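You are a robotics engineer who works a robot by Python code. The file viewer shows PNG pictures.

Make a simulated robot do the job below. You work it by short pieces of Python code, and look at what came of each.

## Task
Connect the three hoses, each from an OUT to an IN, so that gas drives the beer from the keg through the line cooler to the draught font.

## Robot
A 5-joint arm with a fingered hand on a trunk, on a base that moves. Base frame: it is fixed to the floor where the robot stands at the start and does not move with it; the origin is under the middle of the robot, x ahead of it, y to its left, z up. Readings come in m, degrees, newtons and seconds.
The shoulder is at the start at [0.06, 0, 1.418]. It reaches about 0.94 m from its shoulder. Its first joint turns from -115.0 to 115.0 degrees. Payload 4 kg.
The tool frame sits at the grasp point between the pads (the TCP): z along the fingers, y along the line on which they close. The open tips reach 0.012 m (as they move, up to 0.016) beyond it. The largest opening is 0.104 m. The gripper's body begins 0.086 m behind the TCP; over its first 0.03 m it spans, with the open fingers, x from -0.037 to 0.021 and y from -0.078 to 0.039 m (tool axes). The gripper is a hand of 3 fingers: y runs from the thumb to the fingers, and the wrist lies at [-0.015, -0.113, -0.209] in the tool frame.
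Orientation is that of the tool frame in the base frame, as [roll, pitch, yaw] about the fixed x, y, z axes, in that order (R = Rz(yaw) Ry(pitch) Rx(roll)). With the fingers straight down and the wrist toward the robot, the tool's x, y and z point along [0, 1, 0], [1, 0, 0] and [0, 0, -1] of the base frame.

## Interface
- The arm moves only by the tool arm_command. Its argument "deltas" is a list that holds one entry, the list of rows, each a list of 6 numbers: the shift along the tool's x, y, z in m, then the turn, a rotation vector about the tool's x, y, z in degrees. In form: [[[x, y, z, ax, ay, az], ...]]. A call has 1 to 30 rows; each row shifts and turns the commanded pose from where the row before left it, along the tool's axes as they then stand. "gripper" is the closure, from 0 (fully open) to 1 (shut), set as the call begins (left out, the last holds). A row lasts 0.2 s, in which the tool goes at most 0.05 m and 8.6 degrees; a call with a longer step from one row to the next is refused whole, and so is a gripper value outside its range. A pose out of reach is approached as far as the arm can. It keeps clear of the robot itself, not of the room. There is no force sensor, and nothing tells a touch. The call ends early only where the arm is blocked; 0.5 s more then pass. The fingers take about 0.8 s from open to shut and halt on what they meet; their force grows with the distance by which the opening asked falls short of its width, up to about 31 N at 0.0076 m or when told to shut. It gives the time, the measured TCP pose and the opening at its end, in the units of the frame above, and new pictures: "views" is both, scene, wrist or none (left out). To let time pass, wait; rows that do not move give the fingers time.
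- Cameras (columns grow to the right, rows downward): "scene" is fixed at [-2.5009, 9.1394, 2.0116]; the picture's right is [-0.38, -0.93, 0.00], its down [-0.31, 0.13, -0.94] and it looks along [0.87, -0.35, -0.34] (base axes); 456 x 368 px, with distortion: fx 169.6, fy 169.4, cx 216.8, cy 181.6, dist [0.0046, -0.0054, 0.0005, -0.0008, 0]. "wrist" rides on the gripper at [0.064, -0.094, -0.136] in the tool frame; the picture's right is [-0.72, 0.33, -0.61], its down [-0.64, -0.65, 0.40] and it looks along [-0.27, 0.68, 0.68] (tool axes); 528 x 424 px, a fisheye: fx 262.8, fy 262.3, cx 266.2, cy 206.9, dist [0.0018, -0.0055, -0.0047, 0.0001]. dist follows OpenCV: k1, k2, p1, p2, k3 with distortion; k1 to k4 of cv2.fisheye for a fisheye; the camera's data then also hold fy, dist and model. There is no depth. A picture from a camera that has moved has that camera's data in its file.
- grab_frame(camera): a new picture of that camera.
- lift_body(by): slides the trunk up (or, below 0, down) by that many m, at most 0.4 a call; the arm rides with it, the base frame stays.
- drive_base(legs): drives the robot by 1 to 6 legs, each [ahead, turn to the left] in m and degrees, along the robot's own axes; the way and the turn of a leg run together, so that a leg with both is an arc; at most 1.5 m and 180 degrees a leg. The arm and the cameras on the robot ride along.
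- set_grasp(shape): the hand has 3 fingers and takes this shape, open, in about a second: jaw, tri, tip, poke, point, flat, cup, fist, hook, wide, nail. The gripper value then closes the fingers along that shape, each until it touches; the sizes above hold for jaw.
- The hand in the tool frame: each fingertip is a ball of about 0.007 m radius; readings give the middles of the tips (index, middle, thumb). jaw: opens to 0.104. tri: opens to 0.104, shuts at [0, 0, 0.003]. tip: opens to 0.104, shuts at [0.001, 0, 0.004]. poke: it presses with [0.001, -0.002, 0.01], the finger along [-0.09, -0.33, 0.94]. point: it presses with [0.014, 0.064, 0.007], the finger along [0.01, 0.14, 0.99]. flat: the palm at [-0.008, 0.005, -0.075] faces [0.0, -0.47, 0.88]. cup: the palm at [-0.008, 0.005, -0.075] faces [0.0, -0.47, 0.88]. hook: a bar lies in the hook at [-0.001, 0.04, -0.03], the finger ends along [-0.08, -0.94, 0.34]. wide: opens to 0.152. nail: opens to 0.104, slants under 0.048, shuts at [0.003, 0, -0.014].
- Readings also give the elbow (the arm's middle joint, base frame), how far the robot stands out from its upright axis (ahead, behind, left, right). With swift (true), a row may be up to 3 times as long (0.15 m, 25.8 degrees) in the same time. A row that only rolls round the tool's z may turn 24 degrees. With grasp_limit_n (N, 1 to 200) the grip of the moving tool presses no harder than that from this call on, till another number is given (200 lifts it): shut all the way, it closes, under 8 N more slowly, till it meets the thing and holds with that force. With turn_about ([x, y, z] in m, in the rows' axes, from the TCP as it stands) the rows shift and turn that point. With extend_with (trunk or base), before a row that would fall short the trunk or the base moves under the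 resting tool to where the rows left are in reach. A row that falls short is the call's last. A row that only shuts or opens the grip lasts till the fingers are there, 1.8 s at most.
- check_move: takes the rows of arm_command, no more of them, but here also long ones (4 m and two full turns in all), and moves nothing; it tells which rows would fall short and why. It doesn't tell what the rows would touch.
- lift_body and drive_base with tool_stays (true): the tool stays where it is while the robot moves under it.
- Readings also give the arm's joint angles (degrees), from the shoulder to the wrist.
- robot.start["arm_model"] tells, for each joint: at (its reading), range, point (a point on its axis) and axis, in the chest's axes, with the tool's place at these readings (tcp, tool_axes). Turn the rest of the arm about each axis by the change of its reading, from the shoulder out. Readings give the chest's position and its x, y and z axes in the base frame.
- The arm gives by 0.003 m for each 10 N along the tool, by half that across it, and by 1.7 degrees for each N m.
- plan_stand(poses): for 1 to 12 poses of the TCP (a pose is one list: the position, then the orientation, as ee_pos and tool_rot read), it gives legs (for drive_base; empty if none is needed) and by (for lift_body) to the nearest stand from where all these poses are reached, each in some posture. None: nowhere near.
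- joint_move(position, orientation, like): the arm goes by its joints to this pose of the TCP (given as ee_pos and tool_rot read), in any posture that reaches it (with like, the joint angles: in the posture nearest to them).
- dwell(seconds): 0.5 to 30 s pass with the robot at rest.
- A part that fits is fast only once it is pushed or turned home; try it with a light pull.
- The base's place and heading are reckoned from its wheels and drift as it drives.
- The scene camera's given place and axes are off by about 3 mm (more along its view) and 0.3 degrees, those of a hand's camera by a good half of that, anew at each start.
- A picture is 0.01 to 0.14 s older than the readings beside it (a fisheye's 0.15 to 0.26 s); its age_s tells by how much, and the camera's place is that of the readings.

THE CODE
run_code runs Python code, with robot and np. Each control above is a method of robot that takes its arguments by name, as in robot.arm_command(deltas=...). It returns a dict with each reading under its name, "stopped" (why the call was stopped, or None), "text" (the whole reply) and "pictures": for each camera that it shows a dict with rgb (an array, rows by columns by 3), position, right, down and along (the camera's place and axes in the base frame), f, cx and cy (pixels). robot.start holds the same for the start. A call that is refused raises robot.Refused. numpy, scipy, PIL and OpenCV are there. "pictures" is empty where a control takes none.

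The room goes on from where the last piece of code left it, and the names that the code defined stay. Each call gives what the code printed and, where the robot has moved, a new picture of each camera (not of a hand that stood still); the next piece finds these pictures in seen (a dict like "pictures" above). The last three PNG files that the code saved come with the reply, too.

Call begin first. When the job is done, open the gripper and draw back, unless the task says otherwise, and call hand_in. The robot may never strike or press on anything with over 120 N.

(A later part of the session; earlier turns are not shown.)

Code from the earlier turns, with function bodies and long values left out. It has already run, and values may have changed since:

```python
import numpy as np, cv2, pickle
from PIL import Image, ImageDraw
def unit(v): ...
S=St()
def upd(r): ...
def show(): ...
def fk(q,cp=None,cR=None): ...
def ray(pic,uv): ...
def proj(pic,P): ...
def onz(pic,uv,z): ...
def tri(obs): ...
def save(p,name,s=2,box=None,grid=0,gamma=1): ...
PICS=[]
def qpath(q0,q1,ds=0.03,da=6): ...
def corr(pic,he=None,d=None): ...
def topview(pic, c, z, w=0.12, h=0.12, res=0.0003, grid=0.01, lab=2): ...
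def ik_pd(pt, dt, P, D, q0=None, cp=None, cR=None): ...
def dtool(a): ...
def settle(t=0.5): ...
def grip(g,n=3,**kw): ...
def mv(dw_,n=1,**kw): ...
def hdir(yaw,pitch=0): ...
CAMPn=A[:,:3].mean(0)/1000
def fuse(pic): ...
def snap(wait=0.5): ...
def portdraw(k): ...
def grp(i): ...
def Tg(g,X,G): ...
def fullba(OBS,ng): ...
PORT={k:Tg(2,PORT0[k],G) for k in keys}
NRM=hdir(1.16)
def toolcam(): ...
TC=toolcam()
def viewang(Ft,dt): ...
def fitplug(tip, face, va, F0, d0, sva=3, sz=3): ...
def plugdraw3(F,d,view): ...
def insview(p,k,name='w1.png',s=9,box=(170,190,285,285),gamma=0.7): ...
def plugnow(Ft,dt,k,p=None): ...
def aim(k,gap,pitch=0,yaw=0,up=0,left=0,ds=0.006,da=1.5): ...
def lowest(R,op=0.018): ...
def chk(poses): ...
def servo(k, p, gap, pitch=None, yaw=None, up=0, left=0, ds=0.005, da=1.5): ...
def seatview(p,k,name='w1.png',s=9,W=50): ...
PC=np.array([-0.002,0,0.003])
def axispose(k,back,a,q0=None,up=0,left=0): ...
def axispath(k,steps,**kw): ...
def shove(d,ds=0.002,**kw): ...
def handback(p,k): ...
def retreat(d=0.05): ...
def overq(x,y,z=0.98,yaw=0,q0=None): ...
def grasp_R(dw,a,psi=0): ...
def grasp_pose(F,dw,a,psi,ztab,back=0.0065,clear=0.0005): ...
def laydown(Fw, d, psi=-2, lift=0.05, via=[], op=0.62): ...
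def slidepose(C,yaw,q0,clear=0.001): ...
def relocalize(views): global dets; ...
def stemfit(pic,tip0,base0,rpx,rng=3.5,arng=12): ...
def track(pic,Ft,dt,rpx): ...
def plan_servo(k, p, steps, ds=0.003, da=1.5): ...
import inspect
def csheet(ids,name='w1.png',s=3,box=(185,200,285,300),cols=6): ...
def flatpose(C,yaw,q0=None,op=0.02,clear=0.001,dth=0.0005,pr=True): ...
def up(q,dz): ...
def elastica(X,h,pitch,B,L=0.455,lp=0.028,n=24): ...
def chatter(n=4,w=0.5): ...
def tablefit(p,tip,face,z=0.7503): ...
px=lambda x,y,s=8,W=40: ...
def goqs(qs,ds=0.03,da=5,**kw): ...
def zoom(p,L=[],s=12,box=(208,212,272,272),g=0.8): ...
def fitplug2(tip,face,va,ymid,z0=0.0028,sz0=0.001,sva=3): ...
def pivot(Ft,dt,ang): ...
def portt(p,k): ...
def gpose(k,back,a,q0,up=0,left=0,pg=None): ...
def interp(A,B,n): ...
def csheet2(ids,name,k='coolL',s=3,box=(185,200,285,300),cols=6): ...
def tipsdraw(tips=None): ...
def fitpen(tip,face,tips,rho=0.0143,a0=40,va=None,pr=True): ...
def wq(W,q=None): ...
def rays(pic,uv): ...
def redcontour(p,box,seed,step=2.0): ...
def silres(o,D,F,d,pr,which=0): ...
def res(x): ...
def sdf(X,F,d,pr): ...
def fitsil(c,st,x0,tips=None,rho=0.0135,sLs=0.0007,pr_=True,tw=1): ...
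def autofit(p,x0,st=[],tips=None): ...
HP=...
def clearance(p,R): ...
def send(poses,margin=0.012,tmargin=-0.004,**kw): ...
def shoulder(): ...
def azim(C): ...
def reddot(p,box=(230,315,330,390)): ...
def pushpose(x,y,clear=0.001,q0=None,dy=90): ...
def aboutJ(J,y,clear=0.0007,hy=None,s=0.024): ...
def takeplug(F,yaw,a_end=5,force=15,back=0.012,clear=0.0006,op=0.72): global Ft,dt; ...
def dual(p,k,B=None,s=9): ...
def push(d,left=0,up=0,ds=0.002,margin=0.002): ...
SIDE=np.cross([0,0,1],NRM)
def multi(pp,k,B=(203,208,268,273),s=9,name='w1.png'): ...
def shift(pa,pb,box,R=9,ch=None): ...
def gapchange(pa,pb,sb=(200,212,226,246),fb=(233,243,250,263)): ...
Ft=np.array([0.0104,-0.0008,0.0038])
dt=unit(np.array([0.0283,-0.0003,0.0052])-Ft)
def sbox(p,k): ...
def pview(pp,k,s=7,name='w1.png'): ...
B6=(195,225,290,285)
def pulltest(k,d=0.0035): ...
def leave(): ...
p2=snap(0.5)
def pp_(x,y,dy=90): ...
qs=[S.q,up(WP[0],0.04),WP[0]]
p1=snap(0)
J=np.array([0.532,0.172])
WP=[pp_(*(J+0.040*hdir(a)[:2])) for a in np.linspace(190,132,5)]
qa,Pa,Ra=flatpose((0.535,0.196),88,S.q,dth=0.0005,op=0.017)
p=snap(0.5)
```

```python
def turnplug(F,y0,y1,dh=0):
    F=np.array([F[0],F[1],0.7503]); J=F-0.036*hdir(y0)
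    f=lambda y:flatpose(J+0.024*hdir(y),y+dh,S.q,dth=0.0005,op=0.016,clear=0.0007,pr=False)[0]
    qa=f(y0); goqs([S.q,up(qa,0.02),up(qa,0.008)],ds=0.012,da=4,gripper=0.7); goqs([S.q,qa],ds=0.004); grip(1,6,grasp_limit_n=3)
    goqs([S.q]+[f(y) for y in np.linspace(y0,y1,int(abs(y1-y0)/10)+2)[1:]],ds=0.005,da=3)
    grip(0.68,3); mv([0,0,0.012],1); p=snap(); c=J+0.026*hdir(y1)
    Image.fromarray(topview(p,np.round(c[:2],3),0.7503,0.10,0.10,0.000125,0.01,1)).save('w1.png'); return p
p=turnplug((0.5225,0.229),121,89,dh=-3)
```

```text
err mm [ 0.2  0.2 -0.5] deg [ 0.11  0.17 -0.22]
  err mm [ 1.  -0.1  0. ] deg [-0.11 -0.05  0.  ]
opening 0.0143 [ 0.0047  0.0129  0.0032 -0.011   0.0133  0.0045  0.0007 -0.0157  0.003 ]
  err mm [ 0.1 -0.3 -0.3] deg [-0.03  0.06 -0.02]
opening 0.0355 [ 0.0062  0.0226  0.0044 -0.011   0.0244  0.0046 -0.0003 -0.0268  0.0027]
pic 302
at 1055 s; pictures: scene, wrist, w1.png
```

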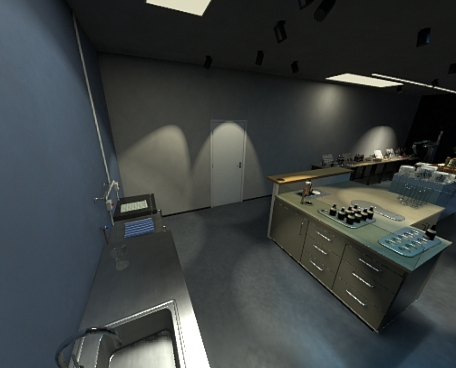

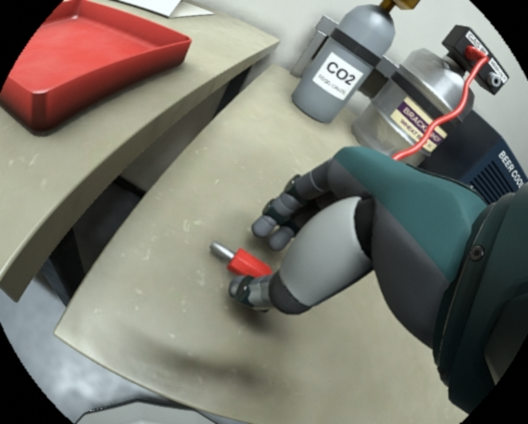

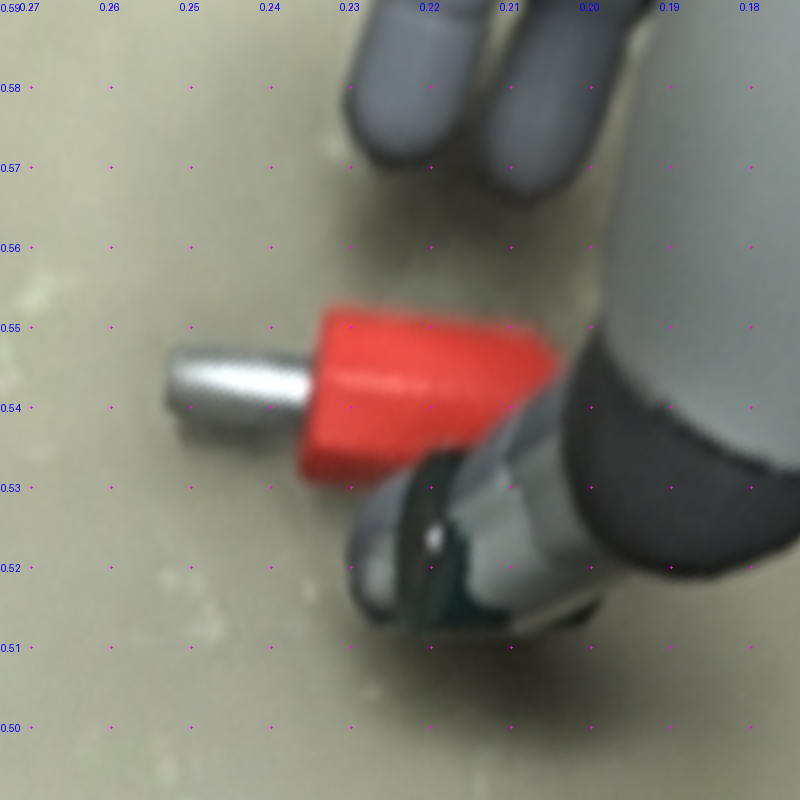

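```python
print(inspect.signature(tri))
g=lambda i: corr(fuse(PICS[i]))
obs=[(g(196),np.array([287.5,101.])),(g(197),np.array([262.,178.])),(g(234),np.array([259.,143.])),(g(235),np.array([130.,401.]))]
X=tri(obs); print(X)
X=X[0] if isinstance(X,tuple) else X
print('radius',np.linalg.norm(X-g(196)['position'])*18.5/262)
for a in (5,8,11):
    Fx=np.array([0.011,-0.001,0.004]); q,c=ik_pd(Fx,dtool(a),PORT['gasout']-NRM*0.005,NRM,[40,50,75,45,90],cp=np.array([S.cp[0],S.cp[1],1.24])); P_,R_=fk(q,np.array([S.cp[0],S.cp[1],1.24])); print(a,q.round(1),'cam',(P_+R_@CAMPn).round(3)); print((P_+HP[[5,7,9,11,13]]@R_.T).round(3).tolist())
```

```text
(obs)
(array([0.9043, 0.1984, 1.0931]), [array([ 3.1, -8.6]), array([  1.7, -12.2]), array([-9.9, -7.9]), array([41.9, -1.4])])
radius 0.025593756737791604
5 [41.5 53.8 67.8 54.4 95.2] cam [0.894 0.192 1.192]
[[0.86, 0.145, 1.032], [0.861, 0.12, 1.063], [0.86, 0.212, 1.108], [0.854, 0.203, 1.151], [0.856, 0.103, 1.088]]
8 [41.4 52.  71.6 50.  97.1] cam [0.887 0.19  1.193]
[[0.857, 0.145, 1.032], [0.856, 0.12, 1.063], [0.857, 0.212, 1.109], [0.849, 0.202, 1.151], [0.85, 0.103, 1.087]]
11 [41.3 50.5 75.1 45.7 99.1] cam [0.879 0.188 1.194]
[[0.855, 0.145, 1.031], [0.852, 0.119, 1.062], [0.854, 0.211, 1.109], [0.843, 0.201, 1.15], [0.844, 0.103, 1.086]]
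at 1055 s; pictures: none, as the robot has not moved
```

```python
p3=takeplug((0.5418,0.2348),85,a_end=5.5); iseat=len(PICS)-2
Image.fromarray(np.hstack([zoom(PICS[i],plugdraw3(Ft,dt,TC['position']),11,(206,218,266,268),0.7) for i in (iseat,iseat+1)])).save('w2.png'); print(proj(TC,Ft+0.018*dt),proj(TC,Ft))
```

```text
[ 33.8 103.5  99.9 -67.8  20.5] a 14.3 cost 0.0 tips z [0.0118 0.0075 0.008 ]
  err mm [ 0.5  1.4 -0.1] deg [-0.1   0.03  0.15]
  err mm [-1.7 -1.2  1.3] deg [-0.2   0.04  0.05]
tips z [0.7551 0.7514 0.7507]
opening 0.0134 [ 0.0056  0.0143  0.0042 -0.0109  0.0139  0.0041  0.0003 -0.016   0.0036]
pic 303
[ 32.4 100.7 101.1 -61.8   7.3] a 4.7 cost 0.0 tips z [0.0092 0.0076 0.0079]
  err mm [ 1.1 -0.7 -0.7] deg [ 0.11 -0.03 -0.3 ]
tips z [0.7498 0.7481 0.7496]
opening 0.0112 [ 0.0064  0.0125  0.0026 -0.0119  0.011   0.0034 -0.0005 -0.0135  0.0025]
pic 304
pic 305
0.0112 [ 0.0064  0.0125  0.0026 -0.0113  0.011   0.0043 -0.0002 -0.0133  0.0023]
[218.8216 234.3406] [240.8446 249.6454]
at 1063 s; pictures: scene, wrist, w1.png, w2.png
```

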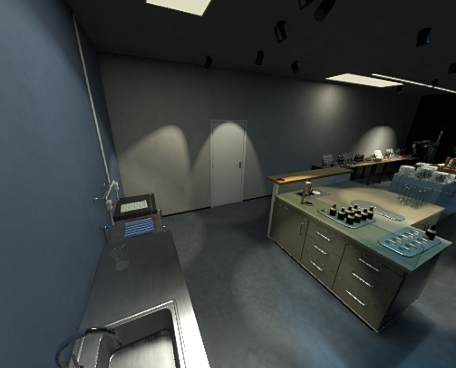

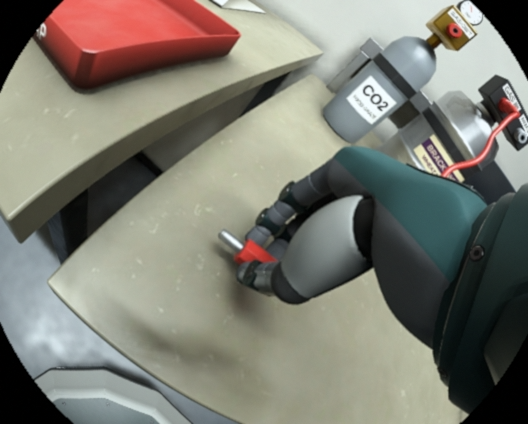

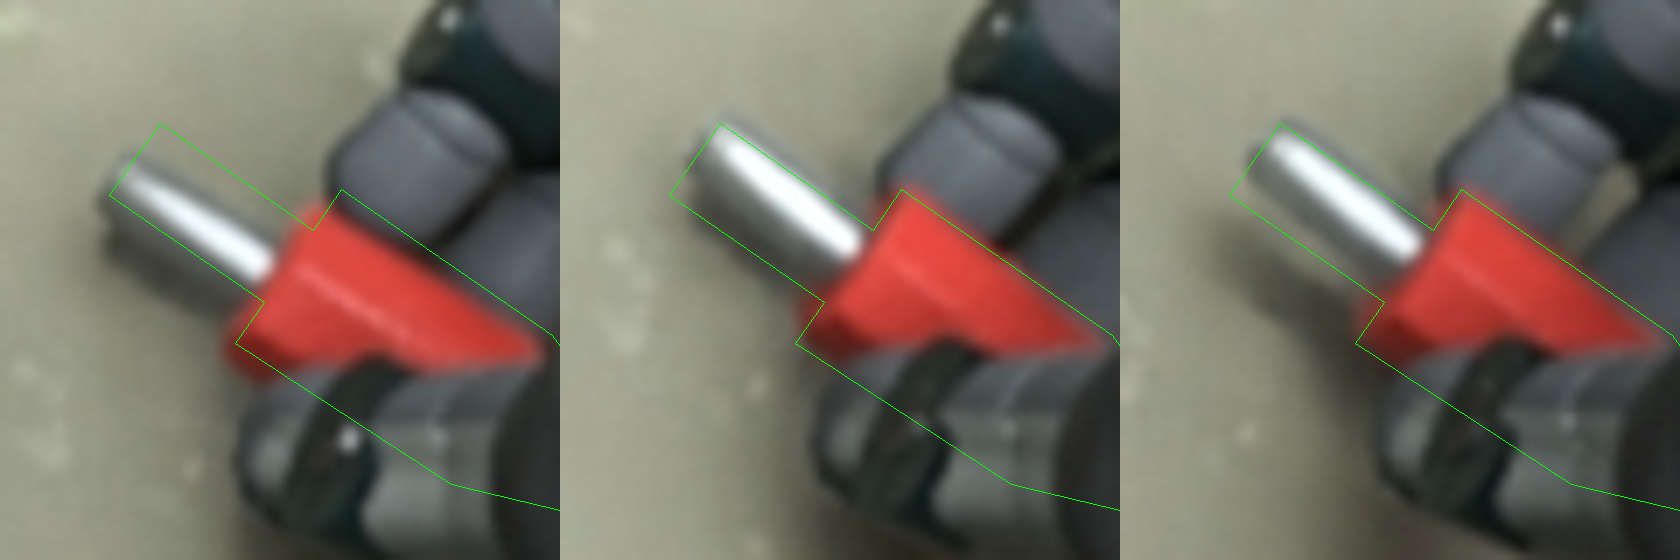

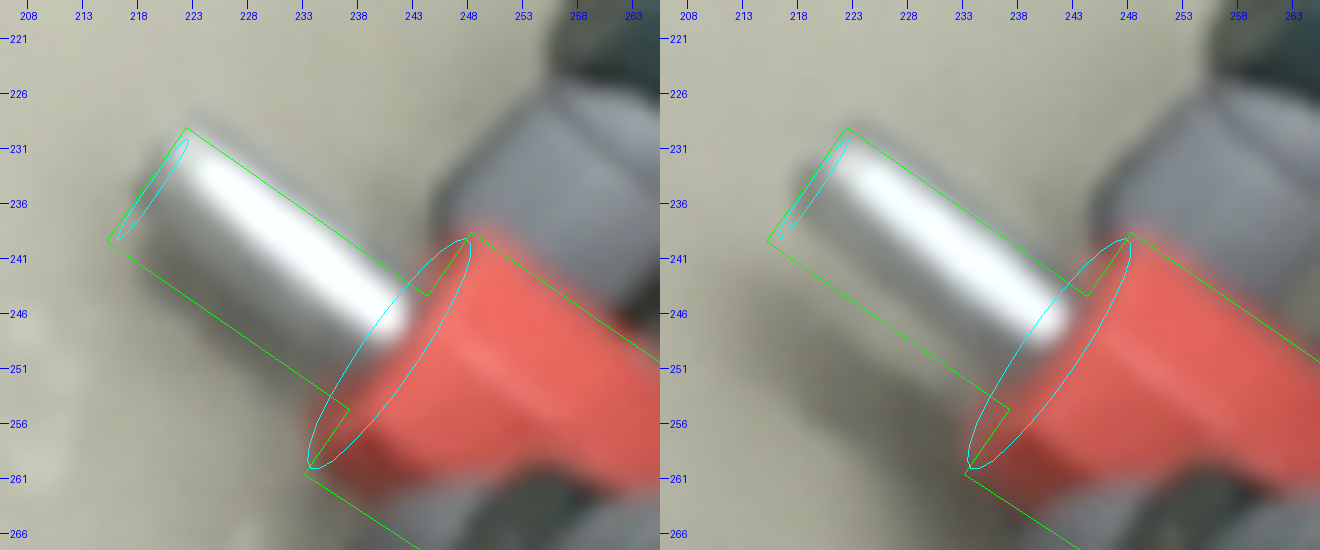

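```python
def seatfit(i,tip,face,z=0.7503):
    ps=corr(fuse(PICS[i])); T_,F_=[(onz(ps,np.array(u,float),z)-ps['tp'])@ps['tR'] for u in (tip,face)]
    print('tip',(T_*1000).round(1),'F',(F_*1000).round(1)); assert 0.016<np.linalg.norm(T_-F_)<0.02 and np.linalg.norm(F_-[0.011,-0.001,0.004])<0.005
    d=unit(T_-F_); return T_-0.018*d,d
Ft,dt=seatfit(iseat,(220.4,232.6),(241.3,248.5)); K='gasout'
QS=wq([((0.56,0.237,0.88),88,5),((0.63,0.232,0.99),75,12)]); goqs(QS,ds=0.025); pa=snap(0)
upd(robot.lift_body(by=-0.16,tool_stays=True)); print(S.r['stopped'],S.op); show()
P_=PORT[K]; QS=wq([((0.72,0.225,1.04),50,12),((0.79,0.21,1.03),15,6),(P_-NRM*0.036+[0,0,0.0028],1.5,0.5)]); print(np.round(QS,1))
goqs(QS,ds=0.02,da=4); p1=snap(0.5); print(S.op,np.array(S.r['fingertips']).ravel()); plugnow(Ft,dt,K,p1); dual(p1,K)
```

```text
tip [28.9 -0.6  4.8] F [11.4 -1.1  3.3]
  err mm [ 0.2 -0.   1.2] deg [-0.19  0.27  0.06]
pic 306
None 0.0111
t 1068.3 p [0.6289 0.2193 0.9919] rpy [-179.0, -16.9, 76.5] q [ 36.9  56.4 127.7 -43.3  27.2] op 0.0111 base [ 0.1492  0.0844 45.    ] chest [0.15   0.0841 1.3886]
[[ 36.9  56.4 127.7 -43.3  27.2]
 [ 39.4  50.1 109.   -2.4  48.5]
 [ 41.1  58.6  87.7  22.5  80.8]
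 [ 41.4  64.4  74.8  35.4  94. ]]
  err mm [1.  0.8 0. ] deg [-0.08  0.13  0.2 ]
pic 307
0.0113 [ 0.006   0.0126  0.0031 -0.0114  0.0098  0.0023  0.0001 -0.0121  0.0018]
tip rel port mm: along -16.3 left 1.2 up 2.7  yaw 0.2 pitch 0.5
[220.3999 232.6121] [241.7502 248.8487] 12.301886339483675
at 1074 s; pictures: scene, wrist, w1.png
```

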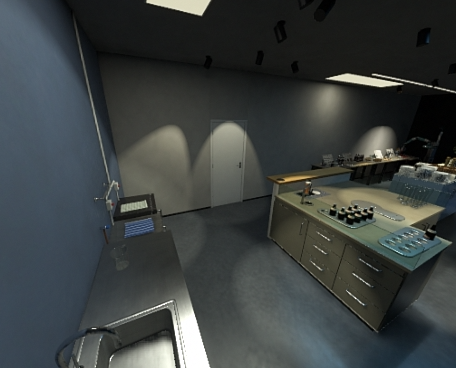

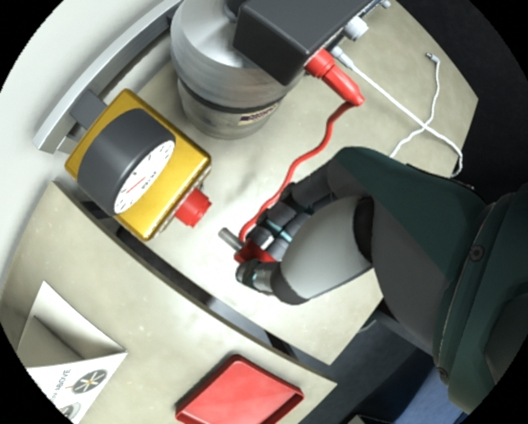

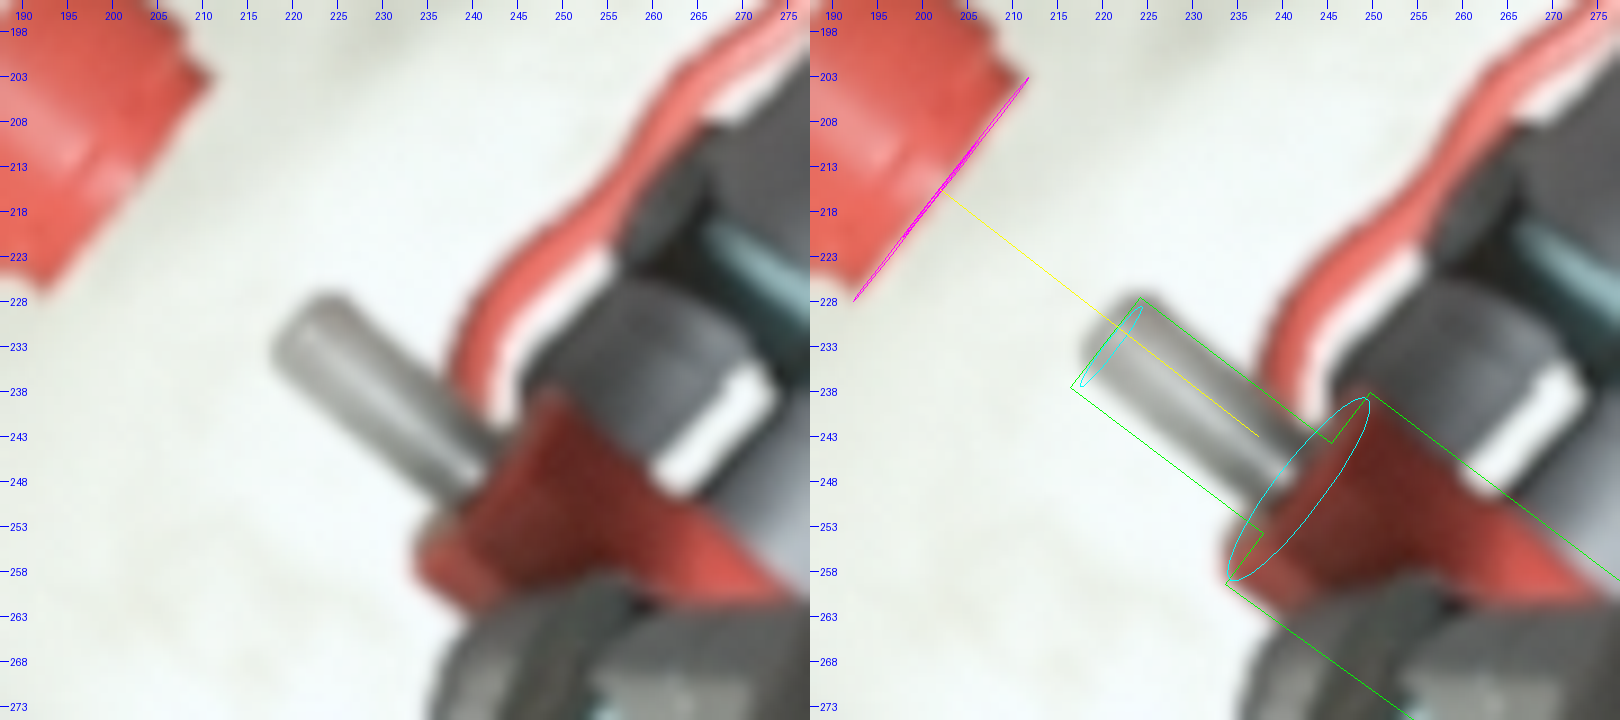

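```python
def refit(tip,face):
    global Ft,dt
    o=np.array(TC['position']); T_,F_=[o+ray(TC,np.array(u,float))*np.linalg.norm(X-o) for u,X in ((tip,Ft+0.018*dt),(face,Ft))]
    assert np.linalg.norm(F_-Ft)<0.003 and np.linalg.norm(T_-Ft-0.018*dt)<0.005
    dt=unit(T_-F_); Ft=T_-0.018*dt; print(Ft.round(4),dt.round(3))
refit((220.8,231.3),(241.3,248.3))
send(plan_servo(K,p1,[(0.003,0.5,0,-0.0002,0.0026)],ds=0.005,da=2),margin=0.005); pa=snap(0.5); plugnow(Ft,dt,K,pa); dual(pa,K,(203,208,273,273),11)
```

```text
[ 0.0113 -0.0009  0.0033] [0.996 0.059 0.062]
  err mm [-0.7 -0.2 -1.6] deg [ 0.05  0.18 -0.08]
pic 308
tip rel port mm: along -3.7 left -0.3 up 2.0  yaw -0.1 pitch 0.4
[220.7998 231.3124] [241.4366 248.4227] 12.387612848590061
at 1076 s; pictures: scene, wrist, w1.png
```

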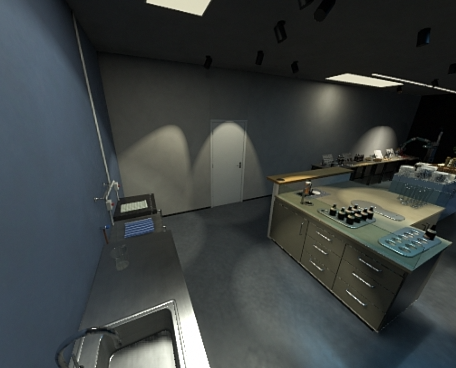

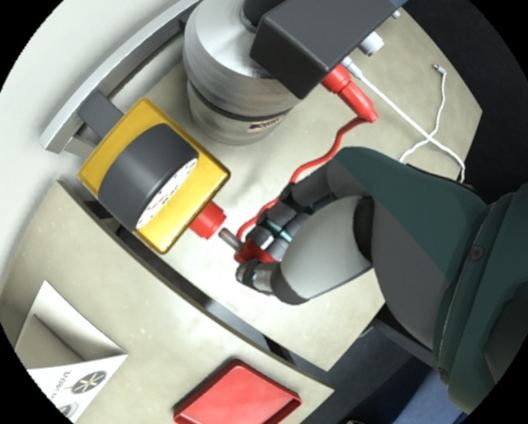

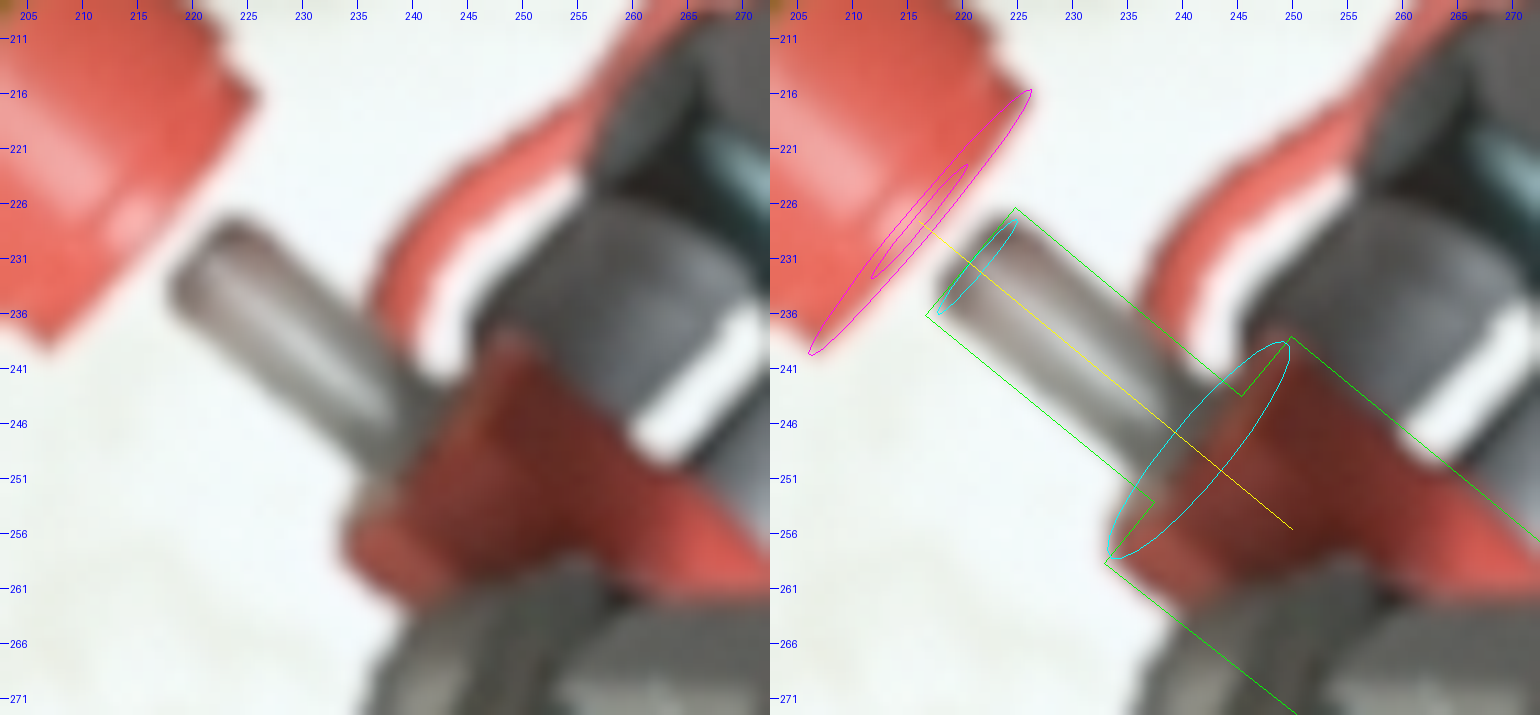

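```python
import inspect
mv([0,0,0.0007],1); pa=snap(0.5); plugnow(pa,K) if 'plugnow' in globals() and False else None
mv(NRM*0.0055,3); pb=snap(0.5)
gapchange(pa,pb,sb=sbox(pa,K)); multi([pa,pb],K)
for p in (pa,pb):
    tip=p['tp']+p['tR']@(Ft+0.018*dt); d=tip-PORT[K]; print('gap %.1f left %.1f up %.1f'%(-d@NRM*1000,d@SIDE*1000,d[2]*1000))
print(S.op)
```

```text
pic 309
pic 310
socket moved along 5.7 lat 0.1 | plug along 0.0 lat 0.0 | deeper by 5.7 mm  (0.93 1.00)
gap 3.2 left -0.5 up 2.7
gap -2.1 left -0.3 up 3.1
0.0112
at 1079 s; pictures: scene, wrist, w1.png
```

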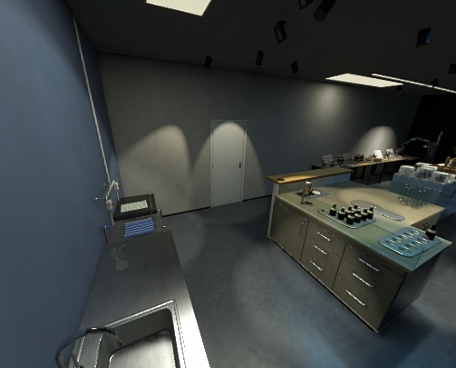

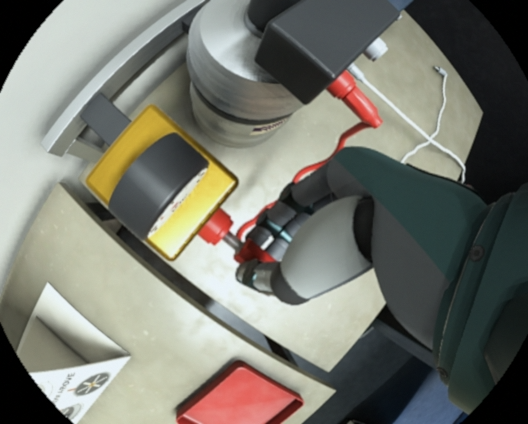

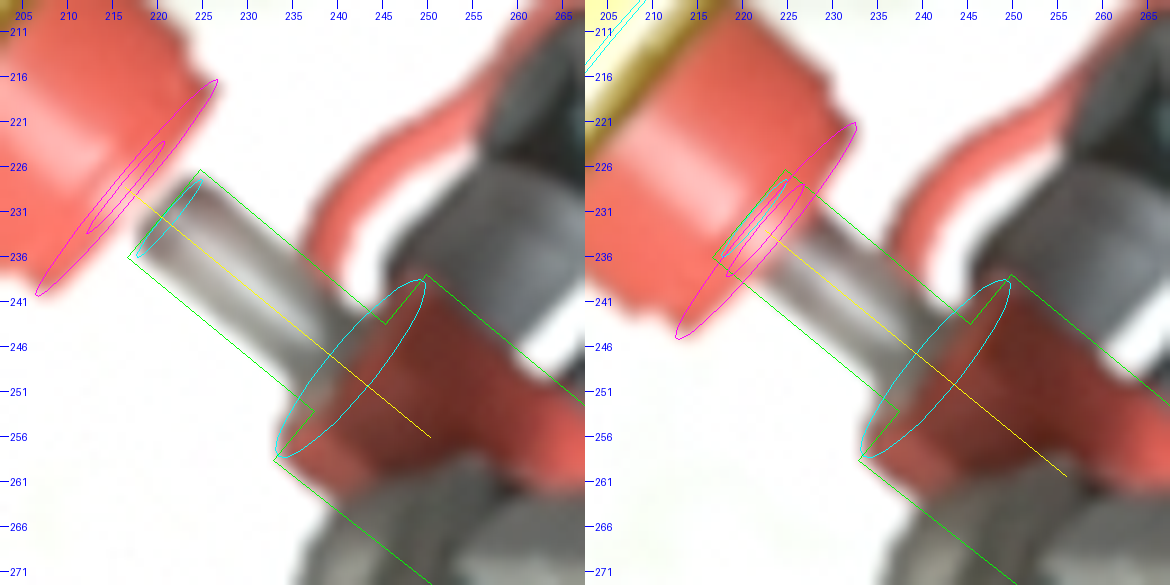

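```python
pa=pb
mv(NRM*0.003,2); pb=snap(0.5); gapchange(pa,pb,sb=sbox(pa,K))
d=None
mv(NRM*0.003,2); pc=snap(0.5); gapchange(pb,pc,sb=sbox(pb,K)); multi([pb,pc],K)
for p in (pb,pc):
    tip=p['tp']+p['tR']@(Ft+0.018*dt); d=tip-PORT[K]; print('gap %.1f left %.1f up %.1f'%(-d@NRM*1000,d@SIDE*1000,d[2]*1000))
print(S.op)
```

```text
pic 311
socket moved along 2.1 lat 0.6 | plug along 0.4 lat 0.3 | deeper by 1.7 mm  (0.99 0.99)
pic 312
socket moved along 2.6 lat 0.3 | plug along 0.6 lat -0.0 | deeper by 2.0 mm  (0.99 0.99)
gap -4.2 left -0.6 up 2.7
gap -7.0 left -1.4 up 3.1
0.0112
at 1081 s; pictures: scene, wrist, w1.png
```

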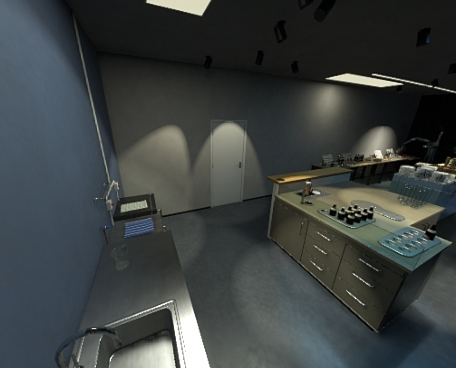

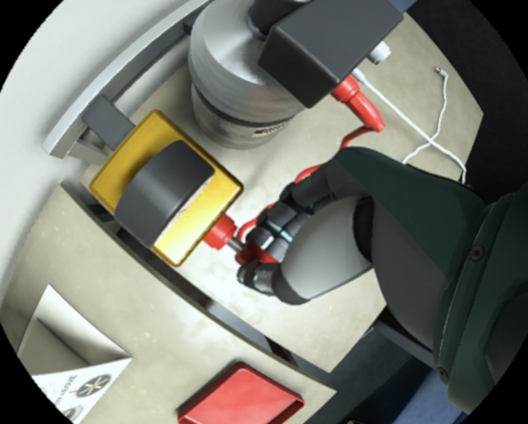

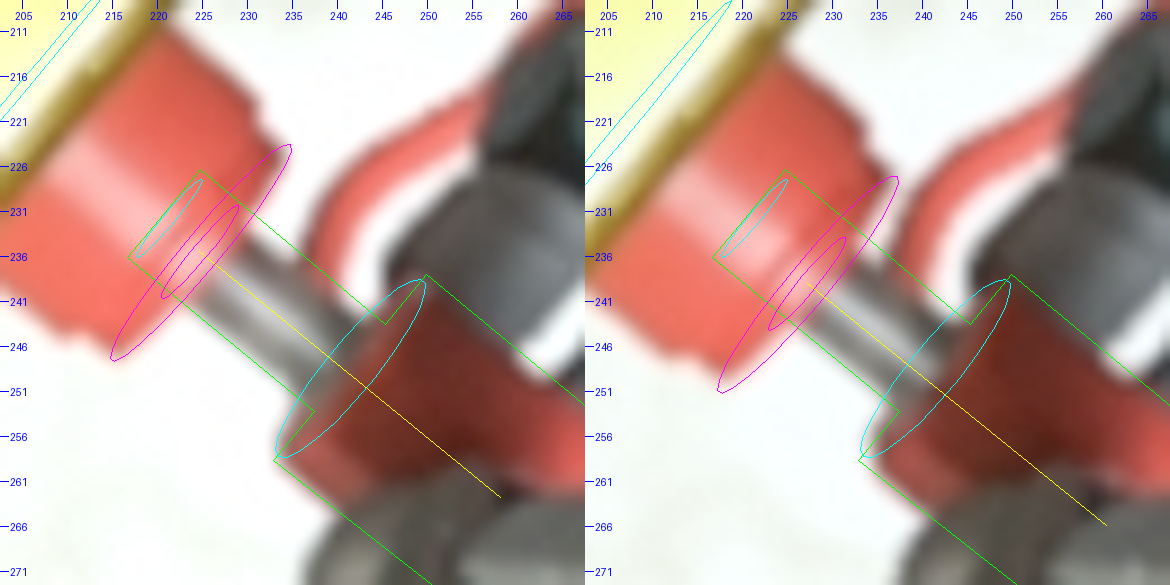

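```python
pa=pc
mv(NRM*0.003,2); pb=snap(0.5); gapchange(pa,pb,sb=sbox(pa,K))
mv(NRM*0.003,2); pc=snap(0.5); gapchange(pb,pc,sb=sbox(pb,K)); multi([pb,pc],K)
for p in (pb,pc):
    tip=p['tp']+p['tR']@(Ft+0.018*dt); d=tip-PORT[K]; print('gap %.1f left %.1f up %.1f'%(-d@NRM*1000,d@SIDE*1000,d[2]*1000))
print(S.op)
```

```text
pic 313
socket moved along 4.5 lat 0.1 | plug along -0.1 lat 0.1 | deeper by 4.6 mm  (0.97 0.98)
pic 314
socket moved along 1.6 lat 0.0 | plug along 0.2 lat 0.0 | deeper by 1.4 mm  (0.99 0.98)
gap -10.4 left -0.3 up 3.0
gap -11.8 left -0.6 up 3.1
0.01
at 1084 s; pictures: scene, wrist, w1.png
```

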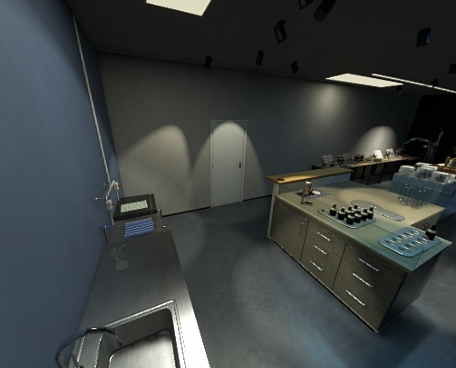

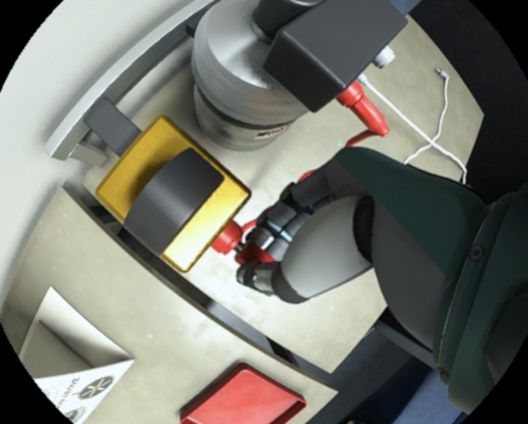

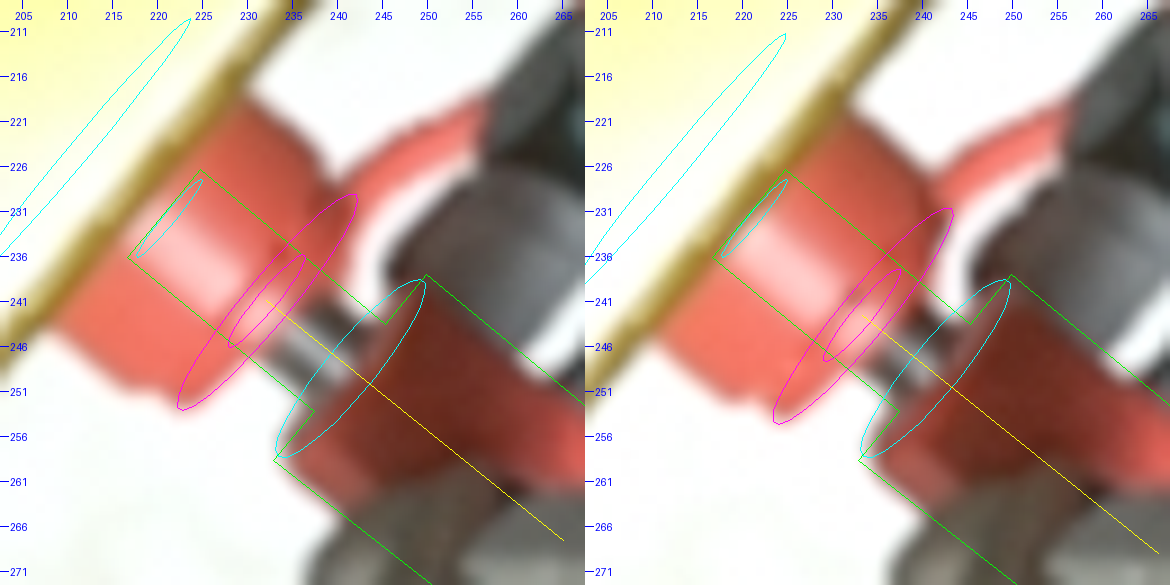

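```python
pa=pc
mv(-NRM*0.0007,1); grip(0.80,3); pb=snap(0.5); pc=snap(1.0); gapchange(pa,pb,sb=sbox(pa,K)); gapchange(pb,pc,sb=sbox(pb,K)); multi([pb,pc],K,B=(203,208,288,293),s=7); print(S.op)
```

```text
opening 0.0217 [ 0.0052  0.0181  0.0041 -0.0108  0.0172  0.0044  0.     -0.0193  0.0024]
pic 315
pic 316
socket moved along 1.9 lat 0.4 | plug along 1.2 lat 0.7 | deeper by 0.7 mm  (0.97 0.95)
socket moved along 0.0 lat 0.0 | plug along 0.0 lat 0.0 | deeper by 0.0 mm  (1.00 1.00)
0.0217
at 1087 s; pictures: scene, wrist, w1.png
```

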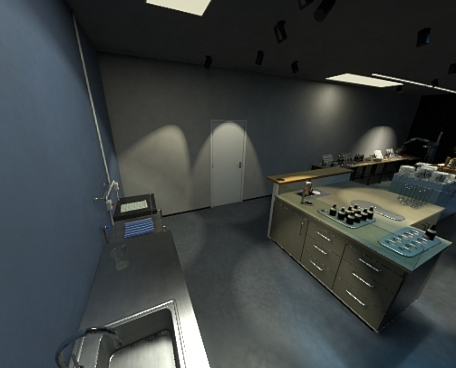

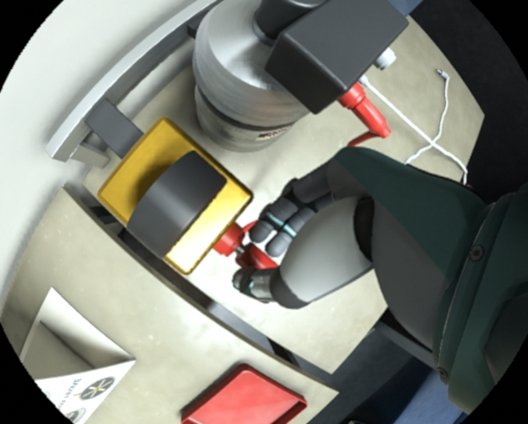

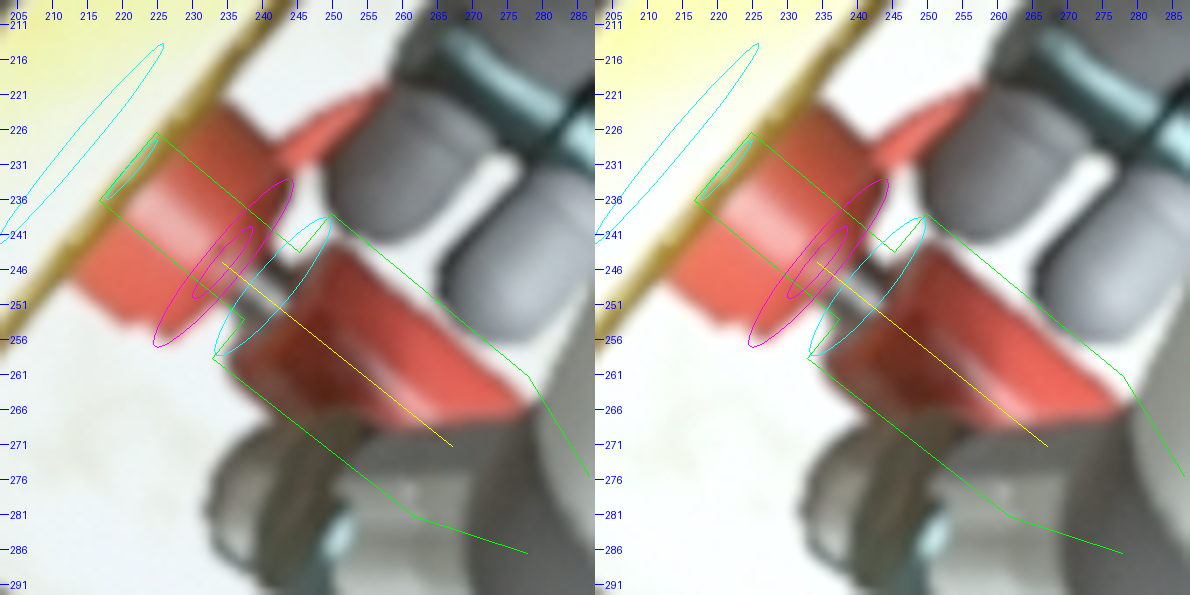

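```python
mv(-NRM*0.008,2,gripper=0.66); pa=snap(0.5)
d=pa['tp']+pa['tR']@PC-PORT[K]; print('PC back %.1f left %.1f up %.1f'%(-d@NRM*1000,d@SIDE*1000,d[2]*1000))
d=S.p+S.R@PC-PORT[K]; print('S PC back %.1f left %.1f up %.1f'%(-d@NRM*1000,d@SIDE*1000,d[2]*1000))
poses,q=axispath(K,[(0.026,10),(0.027,25),(0.027,42),(0.026,58)],up=0.0015)
cl=np.array([clearance(*P_) for P_ in poses]); print(len(poses),cl.min(0),np.round(q,1),np.round(S.q,1))
```

```text
pic 317
PC back 25.5 left -0.6 up 2.0
S PC back 25.9 left -0.3 up 1.9
16 [0.023  0.2495] [ 39.5  63.4 100.6 -26.8 139.6] [41.6 67.2 67.4 40.1 91.6]
at 1089 s; pictures: scene, wrist
```

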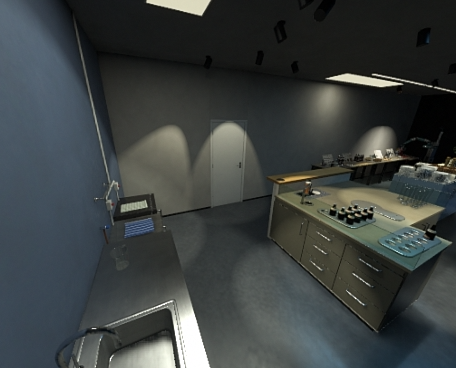

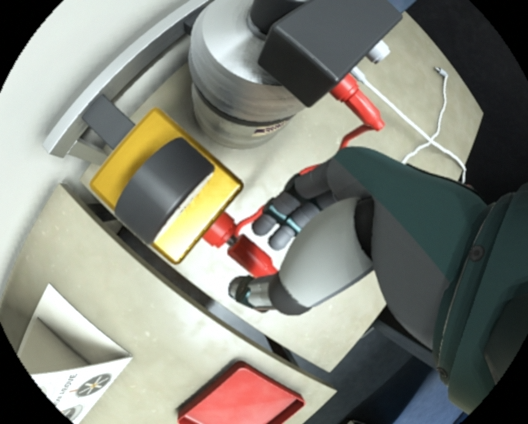

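```python
send(poses,margin=0.005); settle(); pa=snap(0.5)
d=pa['tp']+pa['tR']@PC-PORT[K]; print('PC back %.1f left %.1f up %.1f'%(-d@NRM*1000,d@SIDE*1000,d[2]*1000))
zoom(pa,portt(pa,K),6,B6,0.8); Image.fromarray(np.hstack([zoom(pa,[],6,B6,0.8),zoom(pa,portt(pa,K),6,B6,0.8)])).save('w1.png')
```

```text
err mm [ 0.7 -1.2  0.3] deg [ 0.   -0.15 -0.06]
pic 318
PC back 25.2 left -0.4 up 1.9
at 1093 s; pictures: scene, wrist, w1.png
```

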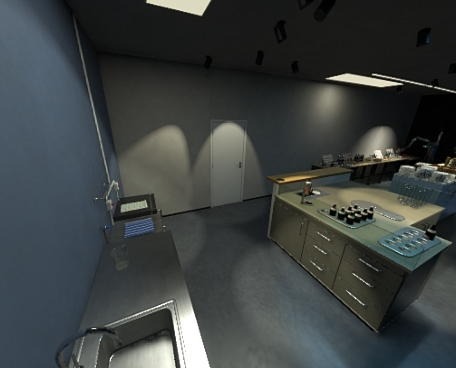

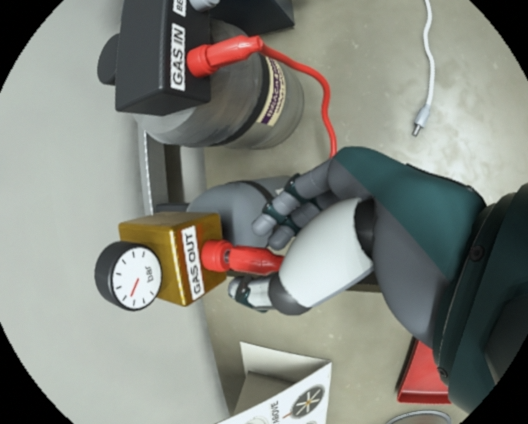

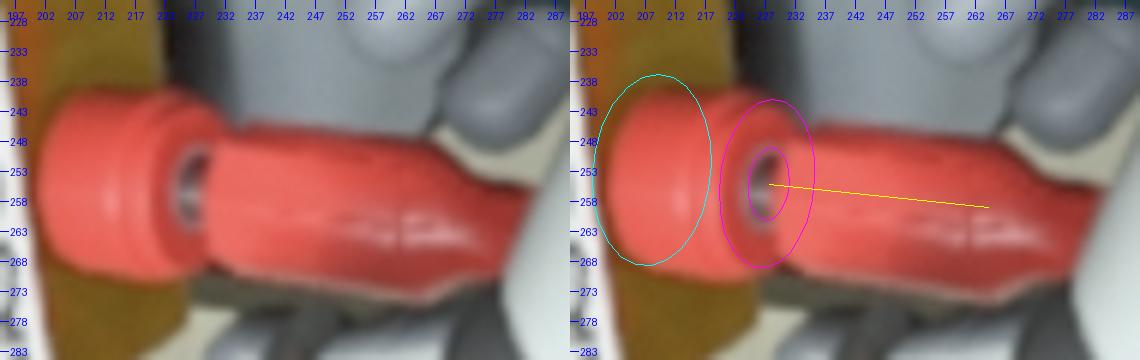

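```python
mv(NRM*0.001,1)
grip(1,6,grasp_limit_n=5); grip(1,3,grasp_limit_n=200); p0=snap(0); h0=handback(p0,K); print('back',h0)
cmd=0; pp=[p0]
for i in range(6):
    mv(NRM*0.002,1); cmd+=2; p=snap(0); moved=h0-handback(p,K); print(cmd,'moved %.1f'%moved,S.op); pp.append(p)
    if cmd-moved>8 or moved>6.5: break
Image.fromarray(np.hstack([zoom(x,[],5,B6,0.8) for x in (pp[0],pp[-2],pp[-1])])).save('w1.png')
```

```text
opening 0.011 [ 0.0055  0.0125  0.0043 -0.0109  0.0131  0.0038  0.0002 -0.0132  0.0031]
opening 0.0083 [ 0.006   0.0076  0.003  -0.0109  0.0131  0.0038  0.0011 -0.0116  0.0014]
pic 319
back 25.40664008721673
pic 320
2 moved 0.3 0.0078
pic 321
4 moved 2.3 0.0072
pic 322
6 moved 4.5 0.0064
pic 323
8 moved 4.5 0.0042
pic 324
10 moved 4.4 0.0039
pic 325
12 moved 4.5 0.0039
at 1101 s; pictures: scene, wrist, w1.png
```

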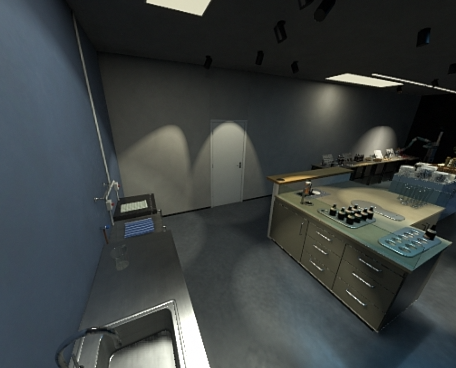

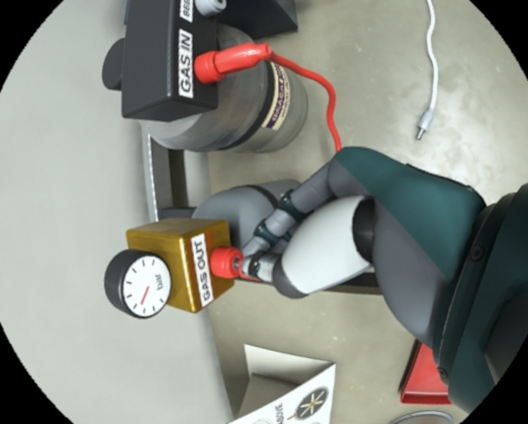

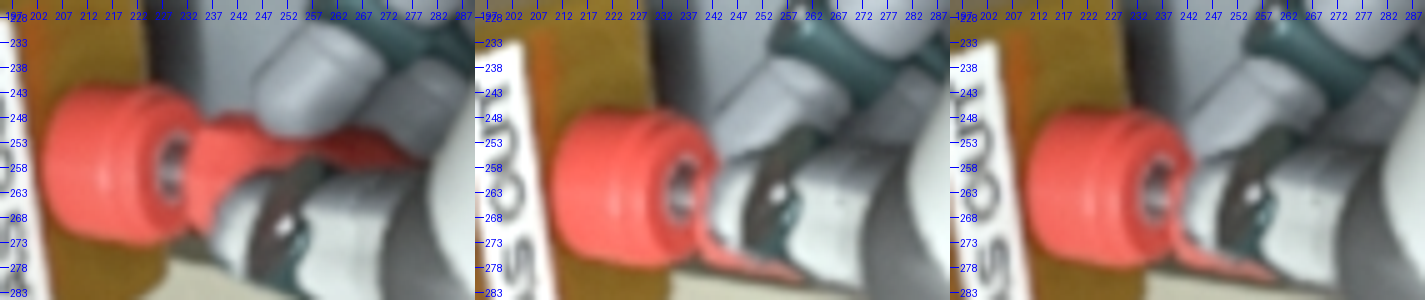

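```python
print(np.array(S.r['fingertips']))
mv(-NRM*0.007,2); grip(0.64,4); pa=snap(0.5)
d=pa['tp']+pa['tR']@PC-PORT[K]; print('PC back %.1f left %.1f up %.1f'%(-d@NRM*1000,d@SIDE*1000,d[2]*1000))
Image.fromarray(np.hstack([zoom(pa,[],6,B6,0.8),zoom(pa,portt(pa,K),6,B6,0.8)])).save('w1.png'); print(PC)
```

```text
[[ 0.0057  0.0015  0.0007]
 [-0.0116  0.013   0.0051]
 [ 0.0001 -0.0066  0.0016]]
opening 0.0382 [ 0.0065  0.0259  0.0037 -0.0112  0.0261  0.0042 -0.0001 -0.0271  0.0025]
pic 326
PC back 20.2 left -0.3 up 1.4
[-0.002  0.     0.003]
at 1104 s; pictures: scene, wrist, w1.png
```

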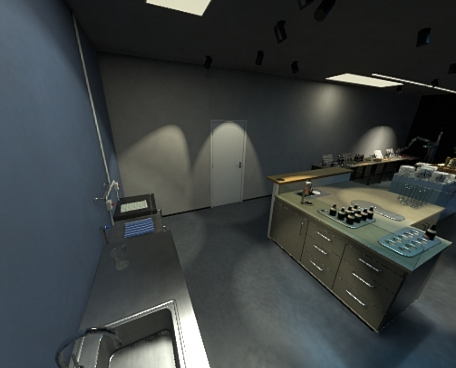

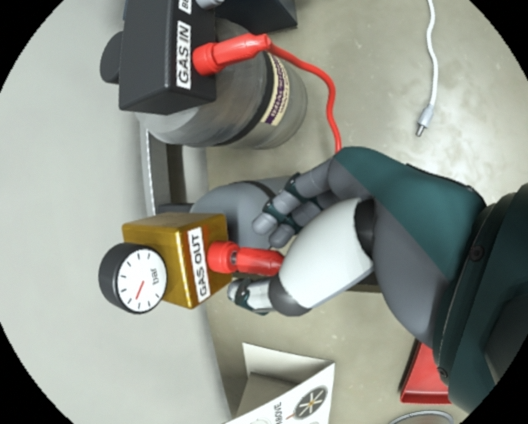

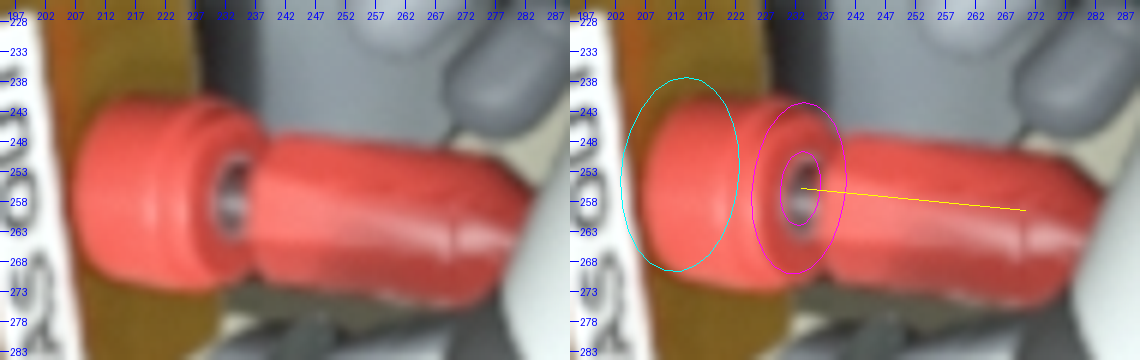

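```python
mv(-NRM*0.0035+np.array([0,0,-0.0033]),2); pa=snap(0.5)
d=pa['tp']+pa['tR']@PC-PORT[K]; print('PC back %.1f left %.1f up %.1f'%(-d@NRM*1000,d@SIDE*1000,d[2]*1000))
grip(1,6,grasp_limit_n=5); grip(1,3,grasp_limit_n=200); p0=snap(0); h0=handback(p0,K); print('back',h0)
Image.fromarray(np.hstack([zoom(x,[],6,B6,0.8) for x in (pa,p0)])).save('w1.png')
```

```text
pic 327
PC back 23.7 left -0.0 up -2.2
opening 0.0122 [ 0.0071  0.01    0.0037 -0.0109  0.0116  0.0043  0.     -0.017   0.0025]
opening 0.0076 [ 0.0069  0.0067  0.0026 -0.0114  0.0103  0.0039  0.001  -0.0148  0.0034]
pic 328
back 23.257138259169686
at 1108 s; pictures: scene, wrist, w1.png
```

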